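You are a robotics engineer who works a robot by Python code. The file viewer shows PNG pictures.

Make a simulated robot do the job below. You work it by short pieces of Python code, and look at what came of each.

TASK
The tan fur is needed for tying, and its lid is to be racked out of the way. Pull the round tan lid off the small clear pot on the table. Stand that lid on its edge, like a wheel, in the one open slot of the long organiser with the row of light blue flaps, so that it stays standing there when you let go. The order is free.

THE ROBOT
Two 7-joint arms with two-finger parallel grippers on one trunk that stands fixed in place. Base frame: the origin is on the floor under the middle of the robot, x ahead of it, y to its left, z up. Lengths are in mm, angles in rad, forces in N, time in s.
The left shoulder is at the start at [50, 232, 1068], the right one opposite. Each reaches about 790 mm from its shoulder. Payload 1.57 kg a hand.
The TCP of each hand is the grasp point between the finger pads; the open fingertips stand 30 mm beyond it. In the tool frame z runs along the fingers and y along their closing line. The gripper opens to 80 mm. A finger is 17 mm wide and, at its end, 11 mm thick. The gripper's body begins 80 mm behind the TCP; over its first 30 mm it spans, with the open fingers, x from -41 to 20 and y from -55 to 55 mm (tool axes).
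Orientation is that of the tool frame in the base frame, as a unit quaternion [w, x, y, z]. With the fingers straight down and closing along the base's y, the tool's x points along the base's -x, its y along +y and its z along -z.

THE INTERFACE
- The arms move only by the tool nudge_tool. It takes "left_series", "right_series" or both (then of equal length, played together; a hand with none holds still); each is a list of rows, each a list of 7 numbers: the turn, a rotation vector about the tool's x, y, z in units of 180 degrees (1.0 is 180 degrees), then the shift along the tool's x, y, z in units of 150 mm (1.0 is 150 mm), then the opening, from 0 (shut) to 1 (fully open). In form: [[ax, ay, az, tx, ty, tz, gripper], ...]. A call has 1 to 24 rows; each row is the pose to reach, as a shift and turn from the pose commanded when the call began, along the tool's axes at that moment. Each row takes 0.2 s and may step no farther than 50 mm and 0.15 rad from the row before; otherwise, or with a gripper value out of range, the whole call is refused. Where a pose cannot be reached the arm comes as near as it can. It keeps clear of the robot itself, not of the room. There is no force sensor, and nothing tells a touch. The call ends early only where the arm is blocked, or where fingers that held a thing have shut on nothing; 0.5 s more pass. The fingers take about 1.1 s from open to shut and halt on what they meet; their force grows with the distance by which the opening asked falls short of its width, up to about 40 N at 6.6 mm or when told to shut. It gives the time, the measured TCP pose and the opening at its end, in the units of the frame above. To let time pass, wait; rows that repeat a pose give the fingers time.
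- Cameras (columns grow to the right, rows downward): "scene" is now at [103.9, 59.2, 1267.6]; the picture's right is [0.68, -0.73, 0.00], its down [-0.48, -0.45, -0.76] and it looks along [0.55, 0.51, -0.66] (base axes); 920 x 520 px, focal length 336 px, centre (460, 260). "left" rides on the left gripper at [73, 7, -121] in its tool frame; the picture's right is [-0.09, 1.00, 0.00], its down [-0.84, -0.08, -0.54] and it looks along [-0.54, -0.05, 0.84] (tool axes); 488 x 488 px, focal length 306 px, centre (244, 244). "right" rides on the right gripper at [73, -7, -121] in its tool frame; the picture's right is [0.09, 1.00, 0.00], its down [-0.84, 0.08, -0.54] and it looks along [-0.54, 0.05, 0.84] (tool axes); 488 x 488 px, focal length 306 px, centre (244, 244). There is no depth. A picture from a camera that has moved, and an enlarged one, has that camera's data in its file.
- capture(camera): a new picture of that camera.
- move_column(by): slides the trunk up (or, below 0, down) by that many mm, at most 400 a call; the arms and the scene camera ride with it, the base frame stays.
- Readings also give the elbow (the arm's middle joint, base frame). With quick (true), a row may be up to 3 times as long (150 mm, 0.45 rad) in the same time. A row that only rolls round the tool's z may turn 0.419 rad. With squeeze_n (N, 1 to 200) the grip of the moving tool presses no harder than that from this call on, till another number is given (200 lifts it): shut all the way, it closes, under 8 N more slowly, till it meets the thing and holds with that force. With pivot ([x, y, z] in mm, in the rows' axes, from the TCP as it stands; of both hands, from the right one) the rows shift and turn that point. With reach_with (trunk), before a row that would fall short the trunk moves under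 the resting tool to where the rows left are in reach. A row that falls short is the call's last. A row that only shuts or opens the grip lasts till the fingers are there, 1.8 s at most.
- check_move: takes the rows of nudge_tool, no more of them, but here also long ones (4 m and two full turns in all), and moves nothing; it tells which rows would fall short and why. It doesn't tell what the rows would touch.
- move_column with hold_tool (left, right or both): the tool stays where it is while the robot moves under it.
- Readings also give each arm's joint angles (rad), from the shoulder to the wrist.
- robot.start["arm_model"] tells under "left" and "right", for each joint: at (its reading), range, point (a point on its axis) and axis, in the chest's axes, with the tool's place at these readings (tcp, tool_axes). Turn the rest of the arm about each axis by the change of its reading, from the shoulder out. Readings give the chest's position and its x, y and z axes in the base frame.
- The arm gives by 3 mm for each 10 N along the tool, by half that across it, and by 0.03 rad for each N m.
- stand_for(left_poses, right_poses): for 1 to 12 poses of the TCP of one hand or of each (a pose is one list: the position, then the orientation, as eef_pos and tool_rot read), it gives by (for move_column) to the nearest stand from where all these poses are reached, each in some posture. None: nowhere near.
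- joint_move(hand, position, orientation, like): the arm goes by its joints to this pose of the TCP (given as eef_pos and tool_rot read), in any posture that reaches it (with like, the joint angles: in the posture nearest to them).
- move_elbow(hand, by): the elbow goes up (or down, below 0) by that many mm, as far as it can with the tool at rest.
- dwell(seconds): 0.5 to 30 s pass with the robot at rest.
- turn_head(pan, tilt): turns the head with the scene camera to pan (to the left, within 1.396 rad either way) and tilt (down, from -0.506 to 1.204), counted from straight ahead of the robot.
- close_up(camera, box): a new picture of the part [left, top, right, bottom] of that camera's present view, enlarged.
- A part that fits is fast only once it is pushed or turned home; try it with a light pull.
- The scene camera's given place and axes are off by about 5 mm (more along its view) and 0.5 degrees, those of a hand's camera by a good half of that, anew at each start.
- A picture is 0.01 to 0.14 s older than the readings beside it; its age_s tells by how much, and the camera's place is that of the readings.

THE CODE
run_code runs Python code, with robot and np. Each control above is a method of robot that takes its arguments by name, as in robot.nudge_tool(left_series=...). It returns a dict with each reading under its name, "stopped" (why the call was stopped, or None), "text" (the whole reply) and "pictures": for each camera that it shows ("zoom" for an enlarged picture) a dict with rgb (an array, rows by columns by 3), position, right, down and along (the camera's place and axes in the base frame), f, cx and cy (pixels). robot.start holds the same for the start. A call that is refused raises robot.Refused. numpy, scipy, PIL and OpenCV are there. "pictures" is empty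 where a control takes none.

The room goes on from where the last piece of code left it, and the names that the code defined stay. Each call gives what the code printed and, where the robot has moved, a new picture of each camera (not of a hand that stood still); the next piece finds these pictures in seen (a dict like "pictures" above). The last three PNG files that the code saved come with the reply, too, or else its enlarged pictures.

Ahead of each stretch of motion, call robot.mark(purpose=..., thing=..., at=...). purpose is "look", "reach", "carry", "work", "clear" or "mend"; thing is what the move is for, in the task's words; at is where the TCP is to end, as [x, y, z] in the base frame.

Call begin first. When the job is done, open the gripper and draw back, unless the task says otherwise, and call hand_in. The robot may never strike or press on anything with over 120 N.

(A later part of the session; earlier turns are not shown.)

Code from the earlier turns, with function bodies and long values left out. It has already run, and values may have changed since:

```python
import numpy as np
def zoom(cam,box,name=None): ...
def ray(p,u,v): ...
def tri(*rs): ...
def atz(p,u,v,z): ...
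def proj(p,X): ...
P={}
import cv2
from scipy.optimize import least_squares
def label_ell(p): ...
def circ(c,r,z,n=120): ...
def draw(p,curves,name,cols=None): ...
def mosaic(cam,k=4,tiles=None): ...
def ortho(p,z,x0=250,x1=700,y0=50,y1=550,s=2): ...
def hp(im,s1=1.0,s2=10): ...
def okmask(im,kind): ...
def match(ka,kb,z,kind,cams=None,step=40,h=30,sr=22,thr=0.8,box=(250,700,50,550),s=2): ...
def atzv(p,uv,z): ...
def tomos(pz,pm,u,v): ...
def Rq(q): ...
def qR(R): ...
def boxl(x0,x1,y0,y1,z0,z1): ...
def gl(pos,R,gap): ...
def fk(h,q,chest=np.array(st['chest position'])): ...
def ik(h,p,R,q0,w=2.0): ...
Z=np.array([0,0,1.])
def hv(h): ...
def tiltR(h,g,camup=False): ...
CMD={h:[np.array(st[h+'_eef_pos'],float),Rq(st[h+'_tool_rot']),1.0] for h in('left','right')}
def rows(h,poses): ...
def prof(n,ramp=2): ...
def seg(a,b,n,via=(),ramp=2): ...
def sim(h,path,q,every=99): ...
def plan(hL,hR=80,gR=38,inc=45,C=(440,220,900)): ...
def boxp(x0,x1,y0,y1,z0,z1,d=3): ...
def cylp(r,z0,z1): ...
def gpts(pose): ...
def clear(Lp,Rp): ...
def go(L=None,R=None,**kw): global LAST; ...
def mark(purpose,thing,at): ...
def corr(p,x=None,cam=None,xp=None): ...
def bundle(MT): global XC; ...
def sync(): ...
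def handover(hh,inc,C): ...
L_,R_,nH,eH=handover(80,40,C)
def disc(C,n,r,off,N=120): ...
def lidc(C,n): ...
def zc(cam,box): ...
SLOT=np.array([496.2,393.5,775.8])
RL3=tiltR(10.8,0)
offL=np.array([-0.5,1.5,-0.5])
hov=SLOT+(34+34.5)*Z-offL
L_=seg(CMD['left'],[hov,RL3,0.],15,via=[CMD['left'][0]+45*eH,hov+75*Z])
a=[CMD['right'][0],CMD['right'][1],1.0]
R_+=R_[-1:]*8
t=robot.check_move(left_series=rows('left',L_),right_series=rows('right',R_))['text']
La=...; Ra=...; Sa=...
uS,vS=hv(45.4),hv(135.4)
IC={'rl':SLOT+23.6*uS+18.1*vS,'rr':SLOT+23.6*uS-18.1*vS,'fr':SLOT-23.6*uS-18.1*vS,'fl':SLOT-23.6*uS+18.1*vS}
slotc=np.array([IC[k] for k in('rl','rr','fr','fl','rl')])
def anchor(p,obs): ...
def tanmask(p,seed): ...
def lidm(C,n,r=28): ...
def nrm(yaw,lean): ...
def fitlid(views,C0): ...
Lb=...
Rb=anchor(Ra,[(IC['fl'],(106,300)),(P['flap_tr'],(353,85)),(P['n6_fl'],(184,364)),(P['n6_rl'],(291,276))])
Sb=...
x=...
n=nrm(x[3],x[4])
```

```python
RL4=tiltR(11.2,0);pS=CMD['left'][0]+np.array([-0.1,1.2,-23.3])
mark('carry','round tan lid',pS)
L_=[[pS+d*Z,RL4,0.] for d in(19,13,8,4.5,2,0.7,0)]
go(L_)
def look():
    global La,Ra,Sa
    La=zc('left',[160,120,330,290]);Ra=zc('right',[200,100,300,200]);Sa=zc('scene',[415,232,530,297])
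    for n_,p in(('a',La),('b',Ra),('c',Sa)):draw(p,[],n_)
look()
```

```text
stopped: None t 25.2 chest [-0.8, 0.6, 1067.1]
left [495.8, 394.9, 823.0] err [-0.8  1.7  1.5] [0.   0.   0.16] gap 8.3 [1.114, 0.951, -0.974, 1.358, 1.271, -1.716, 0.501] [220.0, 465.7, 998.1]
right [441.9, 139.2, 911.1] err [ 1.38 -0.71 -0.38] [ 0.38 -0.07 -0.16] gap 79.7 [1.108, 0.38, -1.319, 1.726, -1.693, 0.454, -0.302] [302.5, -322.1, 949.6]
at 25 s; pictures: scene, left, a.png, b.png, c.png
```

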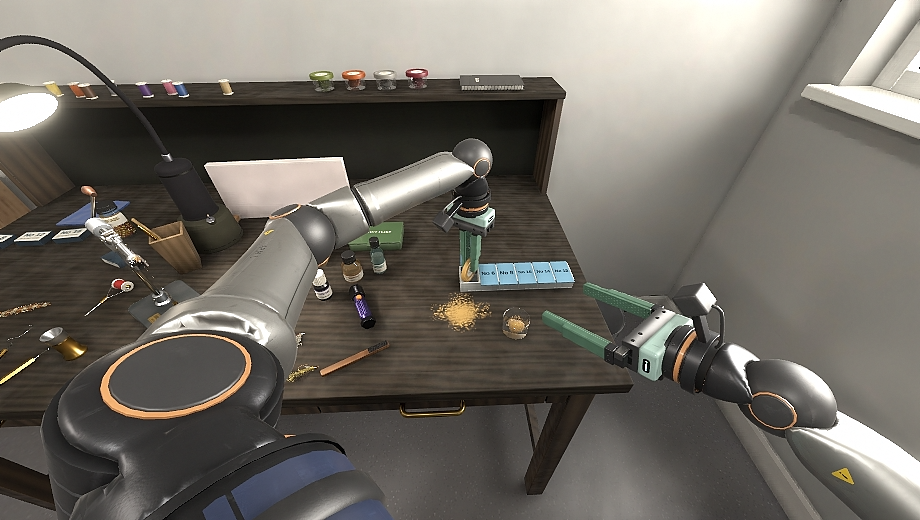

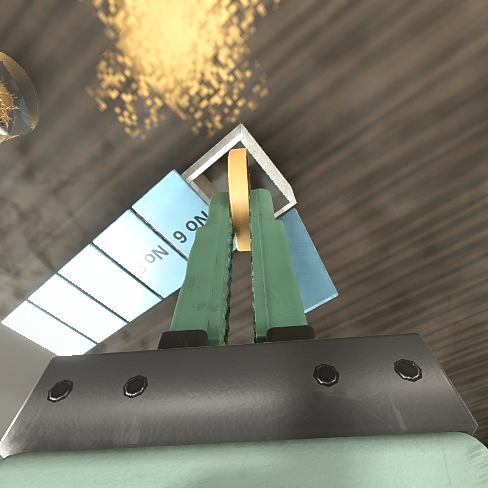

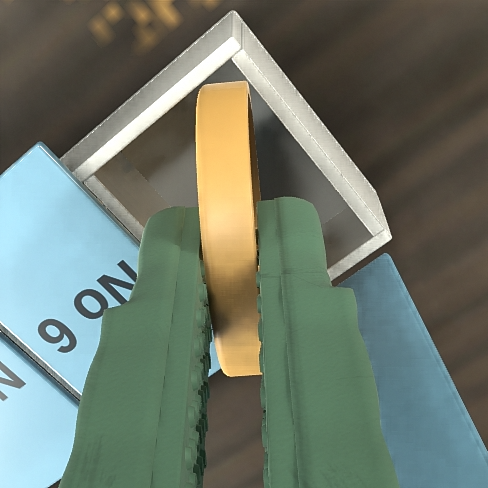

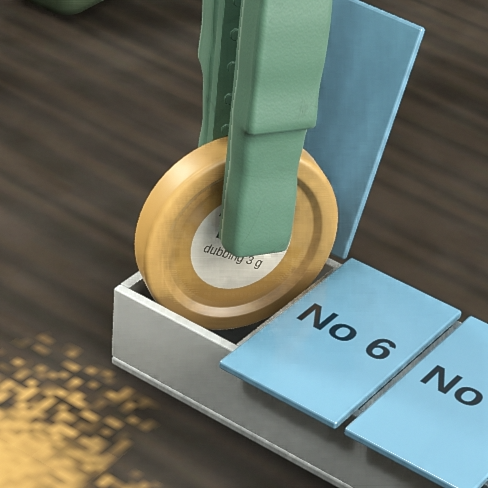

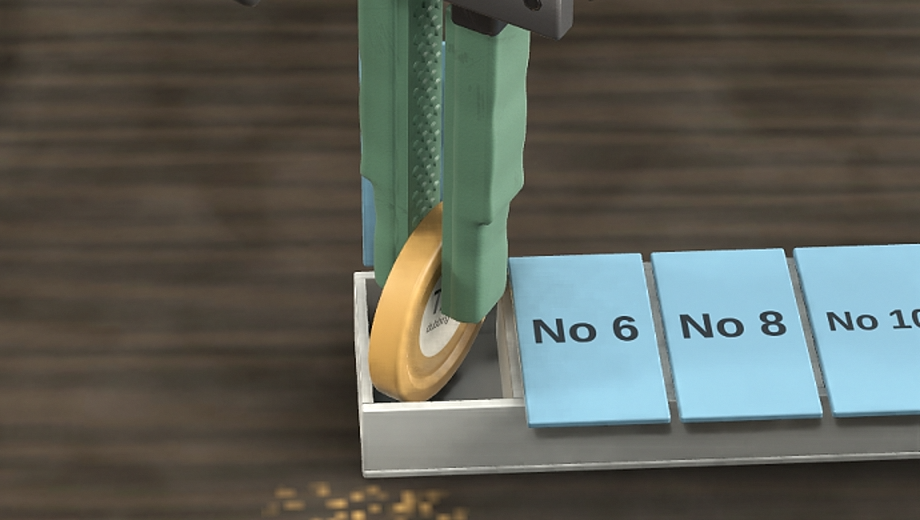

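```python
def refit(useL=None):
    Rb=anchor(Ra,[(IC['fl'],(127,287)),(P['flap_tr'],(424,29)),(P['n6_fl'],(220,363)),(P['n6_rl'],(350,258))])
    Sb=anchor(Sa,[(IC['rl'],(365,279)),(IC['fl'],(373,402)),(P['o_rl'],(354,272)),(P['n6_rl'],(507,258)),(P['n6_fl'],(528,424))])
    V=[(Rb,(160,230),np.r_[-25:20:8,130:250:10]),(Sb,(388,330),np.r_[30:225:10])]
    if useL is not None:V.append((useL,(225,150),np.r_[175:360:8]))
    x=fitlid(V,SLOT+12*Z);n=nrm(x[3],x[4])
    for n_,(p,_,_) in zip('bca',V):draw(p,[disc(x[:3],n,x[5],-4.2),disc(x[:3],n,x[5]-.2,2.8),slotc],n_)
    m=np.concatenate([disc(x[:3],n,27.9,-4.2,3000),disc(x[:3],n,27.7,2.8,3000)])-SLOT;m=m[m[:,2]<0]
    print('gaps rear,front,left,right',23.6-(m@uS).max(),23.6+(m@uS).min(),18.1-(m@vS).max(),18.1+(m@vS).min())
refit(anchor(La,[(IC['fl'],(232,58)),(IC['rl'],(372,237)),(P['o_rl'],(392,238)),(P['n6_fl'],(40,143))]))
```

```text
shift [-0.28  0.17 -0.93] res [-2.02  0.09  1.1  -1.36  0.08  0.29  1.06  0.76]
shift [-0.65 -0.04 -0.36] res [ 1.03 -0.52  0.17 -0.68 -0.04  0.57 -1.39  0.73]
shift [ 0.03 -0.24 -0.18] res [-0.31 -0.29  0.3  -0.17  0.11 -0.47 -0.18  0.86  0.11  0.15]
lid [496.3  392.88 789.23   9.98  -0.36  27.97] rel [ 0.1  -0.62 13.43] rms 0.9980990703283104
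gaps rear,front,left,right 1.5833781873085648 1.9151738083961227 0.9546944540775257 1.3460297317664711
at 25 s; pictures: b.png, c.png, a.png
```

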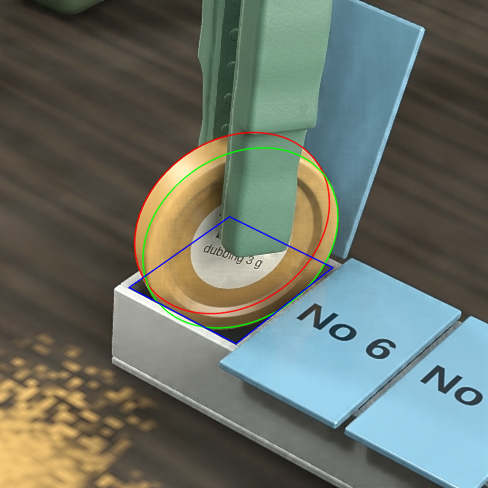

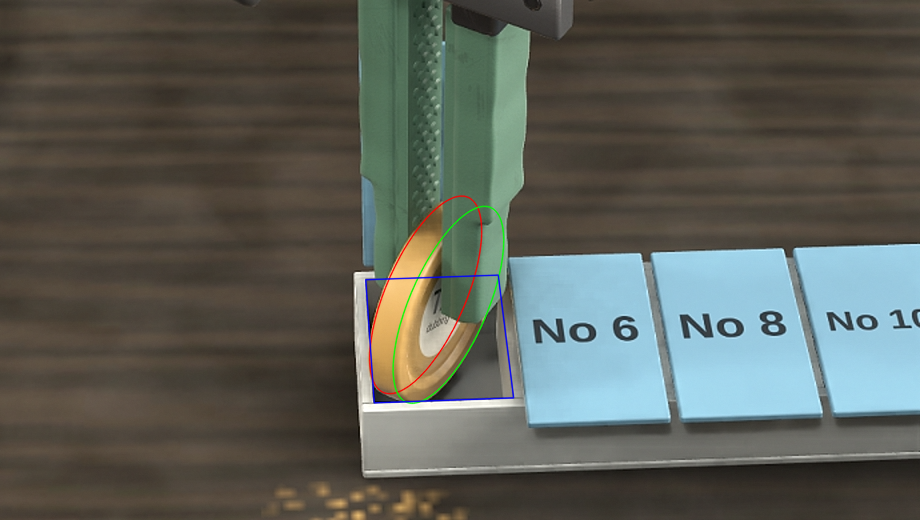

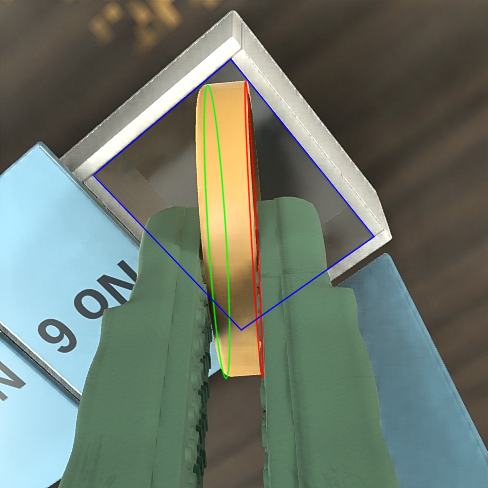

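```python
mark('clear','round tan lid',pS)
go([[pS,RL4,g] for g in(.16,.28)])
look()
```

```text
stopped: None t 26.2 chest [-0.5, 0.8, 1067.0]
left [496.0, 395.9, 820.7] err [-0.6  2.7 -0.8] [0.   0.   0.16] gap 22.4 [1.108, 0.951, -0.976, 1.356, 1.269, -1.712, 0.501] [220.6, 458.4, 996.1]
right [442.1, 139.3, 910.9] err [ 1.58 -0.61 -0.58] [ 0.45 -0.01 -0.11] gap 79.7 [1.108, 0.38, -1.319, 1.726, -1.693, 0.454, -0.302] [302.5, -322.1, 949.6]
at 26 s; pictures: scene, left, a.png, b.png, c.png
```

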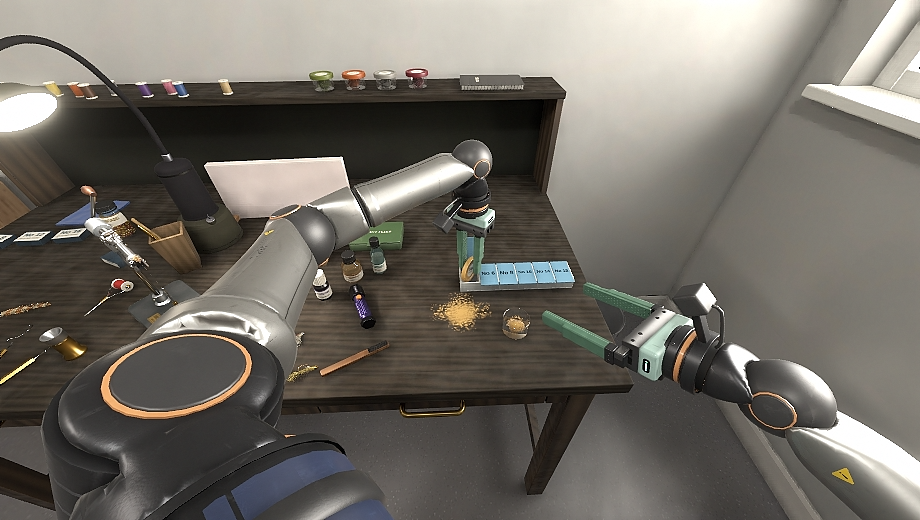

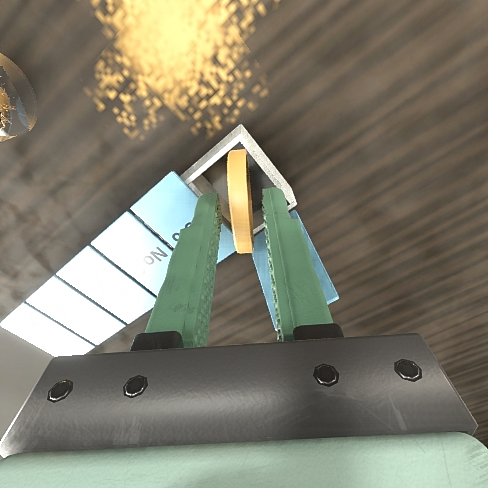

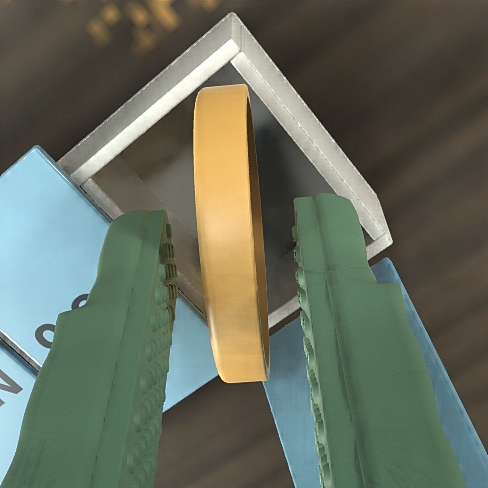

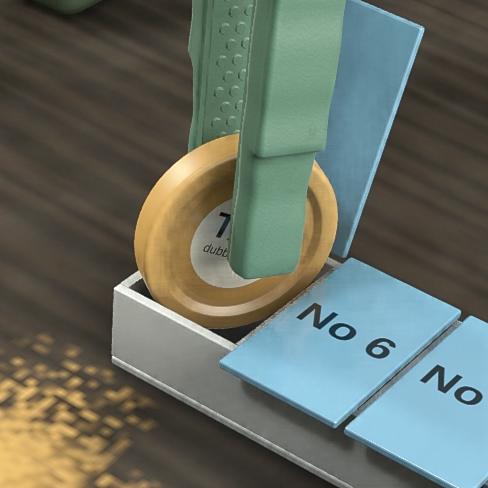

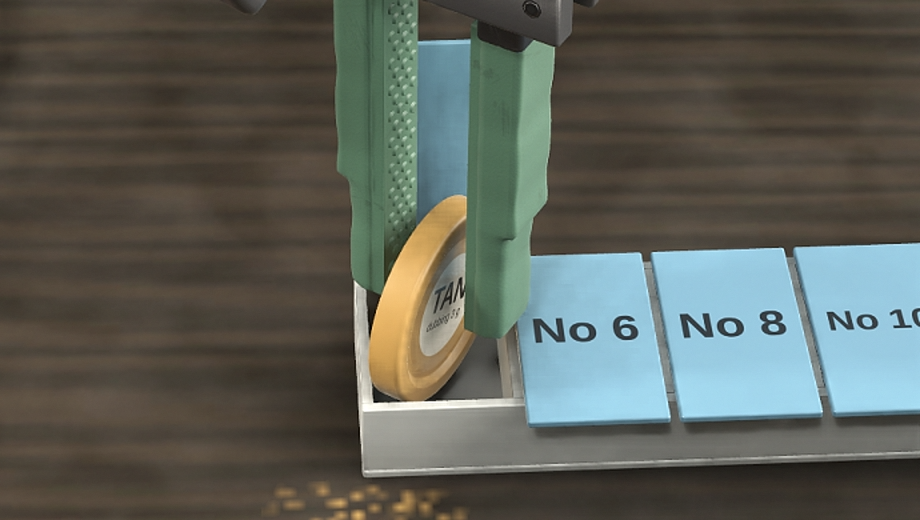

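```python
L_=[[pS+d*Z-b*hv(11.2),RL4,g] for d,b,g in((4,0,.28),(13,0,.28),(27,0,.28),(45,2,.28),(65,8,.35),(84,17,.6),(100,27,.85),(110,35,1),(114,38,1))]
t=robot.check_move(left_series=rows('left',L_))['text'];print(t)
if 'every row' in t:
    mark('clear','round tan lid',L_[-1][0])
    go(L_)
    look();refit()
    zoom('scene',[420,225,600,345],'a')
```

```text
every row is in reach
stopped: None t 28.3 chest [-0.3, -0.8, 1066.6]
left [458.3, 387.2, 936.7] err [-1.02  1.38  1.2 ] [0.11 0.01 0.05] gap 80.1 [1.428, 1.079, -1.107, 1.541, 1.487, -1.904, 0.627] [207.7, 479.4, 1053.7]
right [442.0, 139.3, 911.0] err [ 1.48 -0.61 -0.48] [ 0.45 -0.01 -0.11] gap 79.7 [1.112, 0.38, -1.318, 1.726, -1.695, 0.456, -0.298] [303.4, -322.7, 946.0]
shift [-0.7  -0.12 -0.26] res [ 0.98 -0.49  0.22 -0.77 -0.09  0.64 -1.35  0.73]
shift [0.47 0.16 0.63] res [-0.41 -0.45  0.22 -0.08 -0.01 -0.64 -0.06  0.67  0.28  0.29]
lid [496.68 393.87 789.34  10.54  -0.39  27.78] rel [ 0.48  0.37 13.54] rms 1.324781923449014
gaps rear,front,left,right 0.5401192824047634 2.834855027012747 0.7356895096903777 1.977191883560625
at 28 s; pictures: scene, left, b.png, c.png, a.png
```

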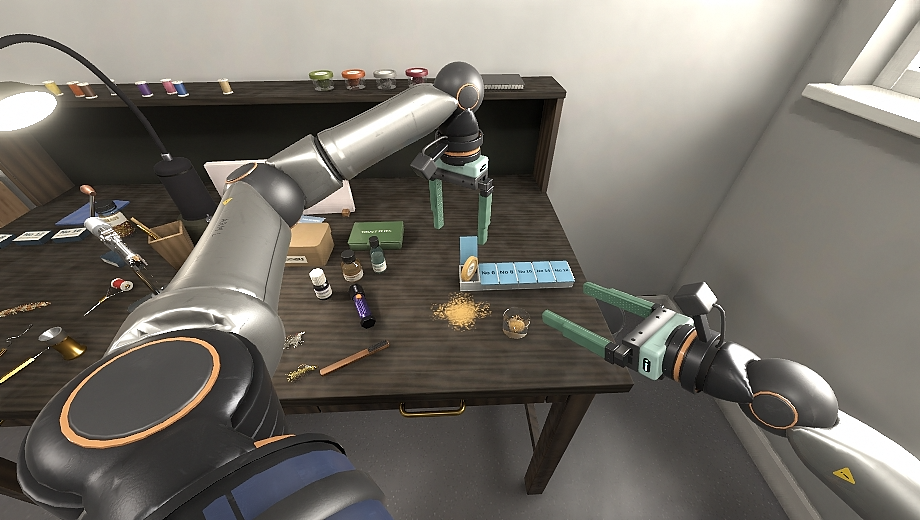

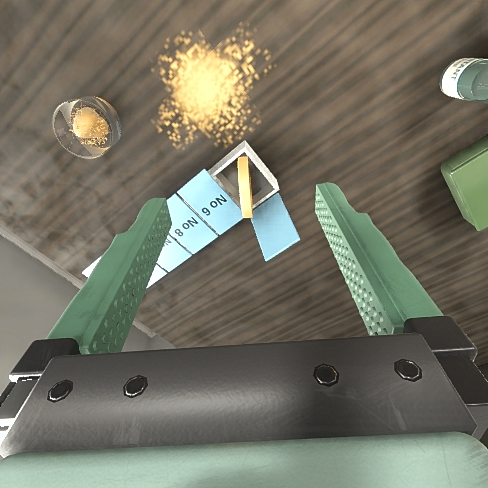

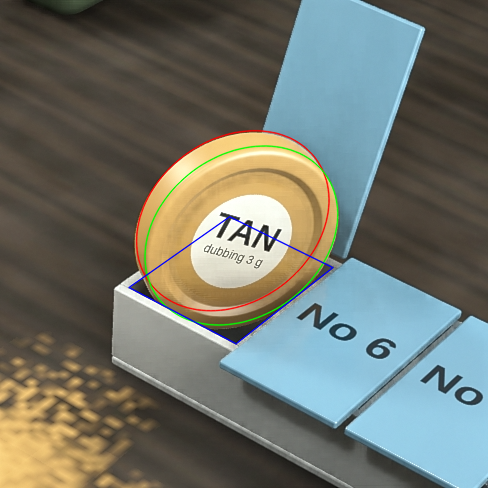

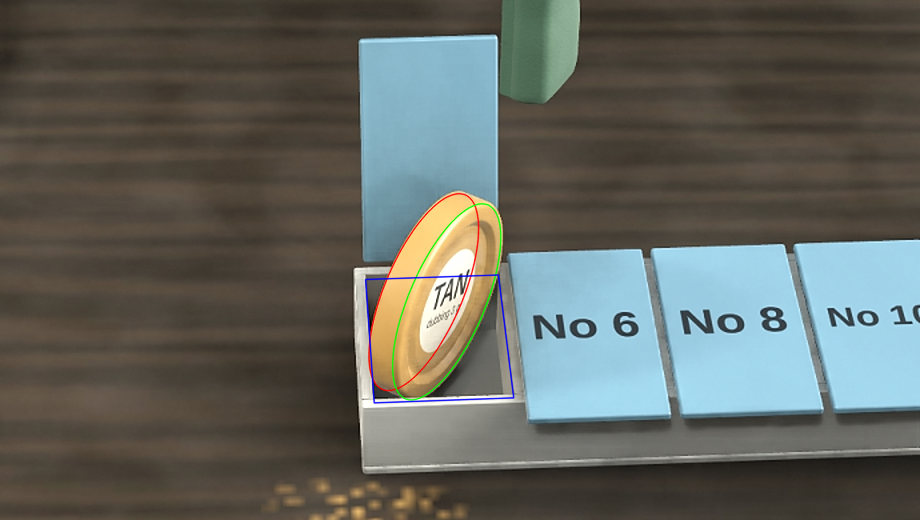

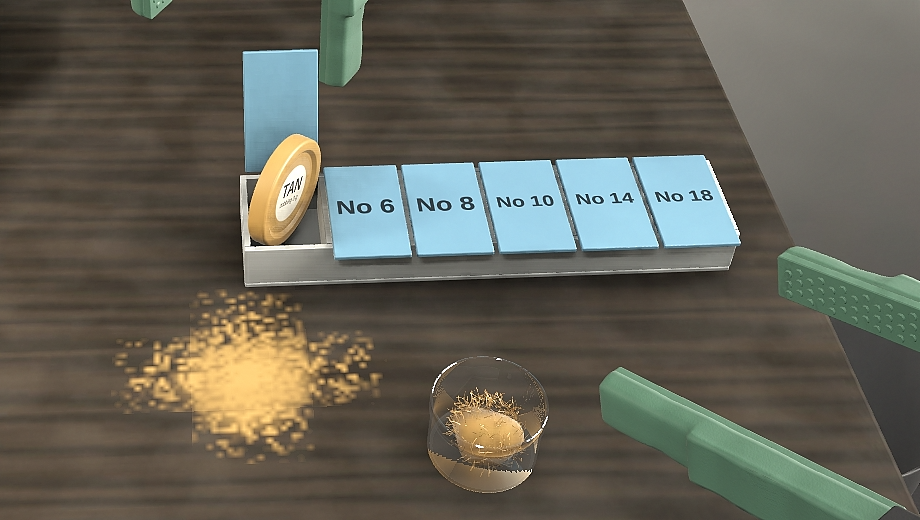

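```python
b0=tanmask(Ra,(160,230));l0=tanmask(zoom('left',[205,135,295,225]),(215,250))
robot.dwell(seconds=2)
b1=tanmask(zoom('right',[200,100,300,200],'a'),(160,230));l1=tanmask(zoom('left',[205,135,295,225],'b'),(215,250))
for u,v in((b0,b1),(l0,l1)):print(u.min(0),u.max(0),v.min(0),v.max(0))
```

```text
[134.5 132.5] [337.5 324.5] [134.5 132.5] [337.5 321.5]
[178.5 116.5] [258.5 449.5] [178.5 117.5] [259.5 451.5]
at 30 s; pictures: scene, a.png, b.png
```

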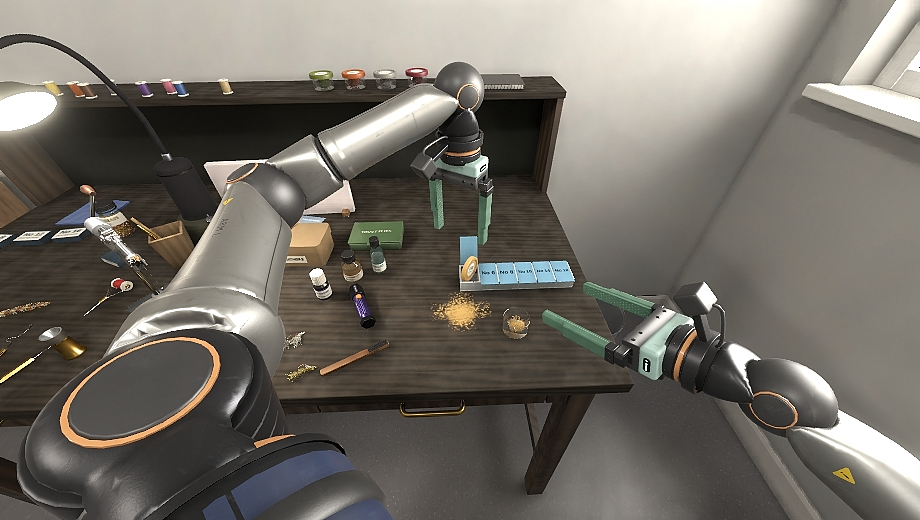

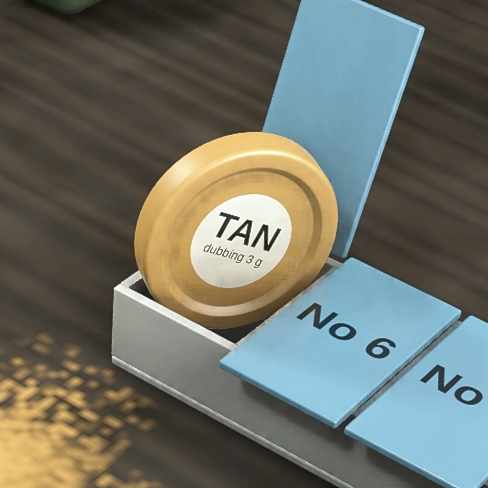

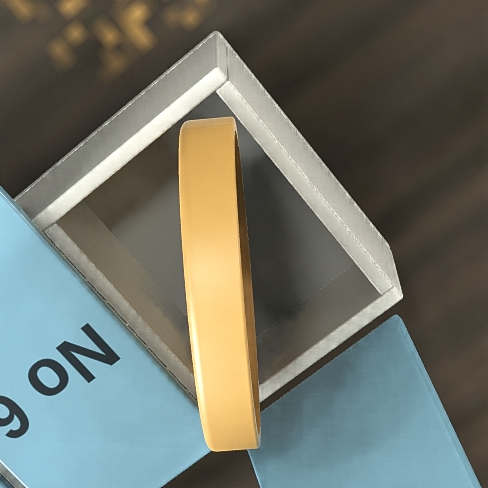

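Request:
hand_in()

```text
Handed in.
```

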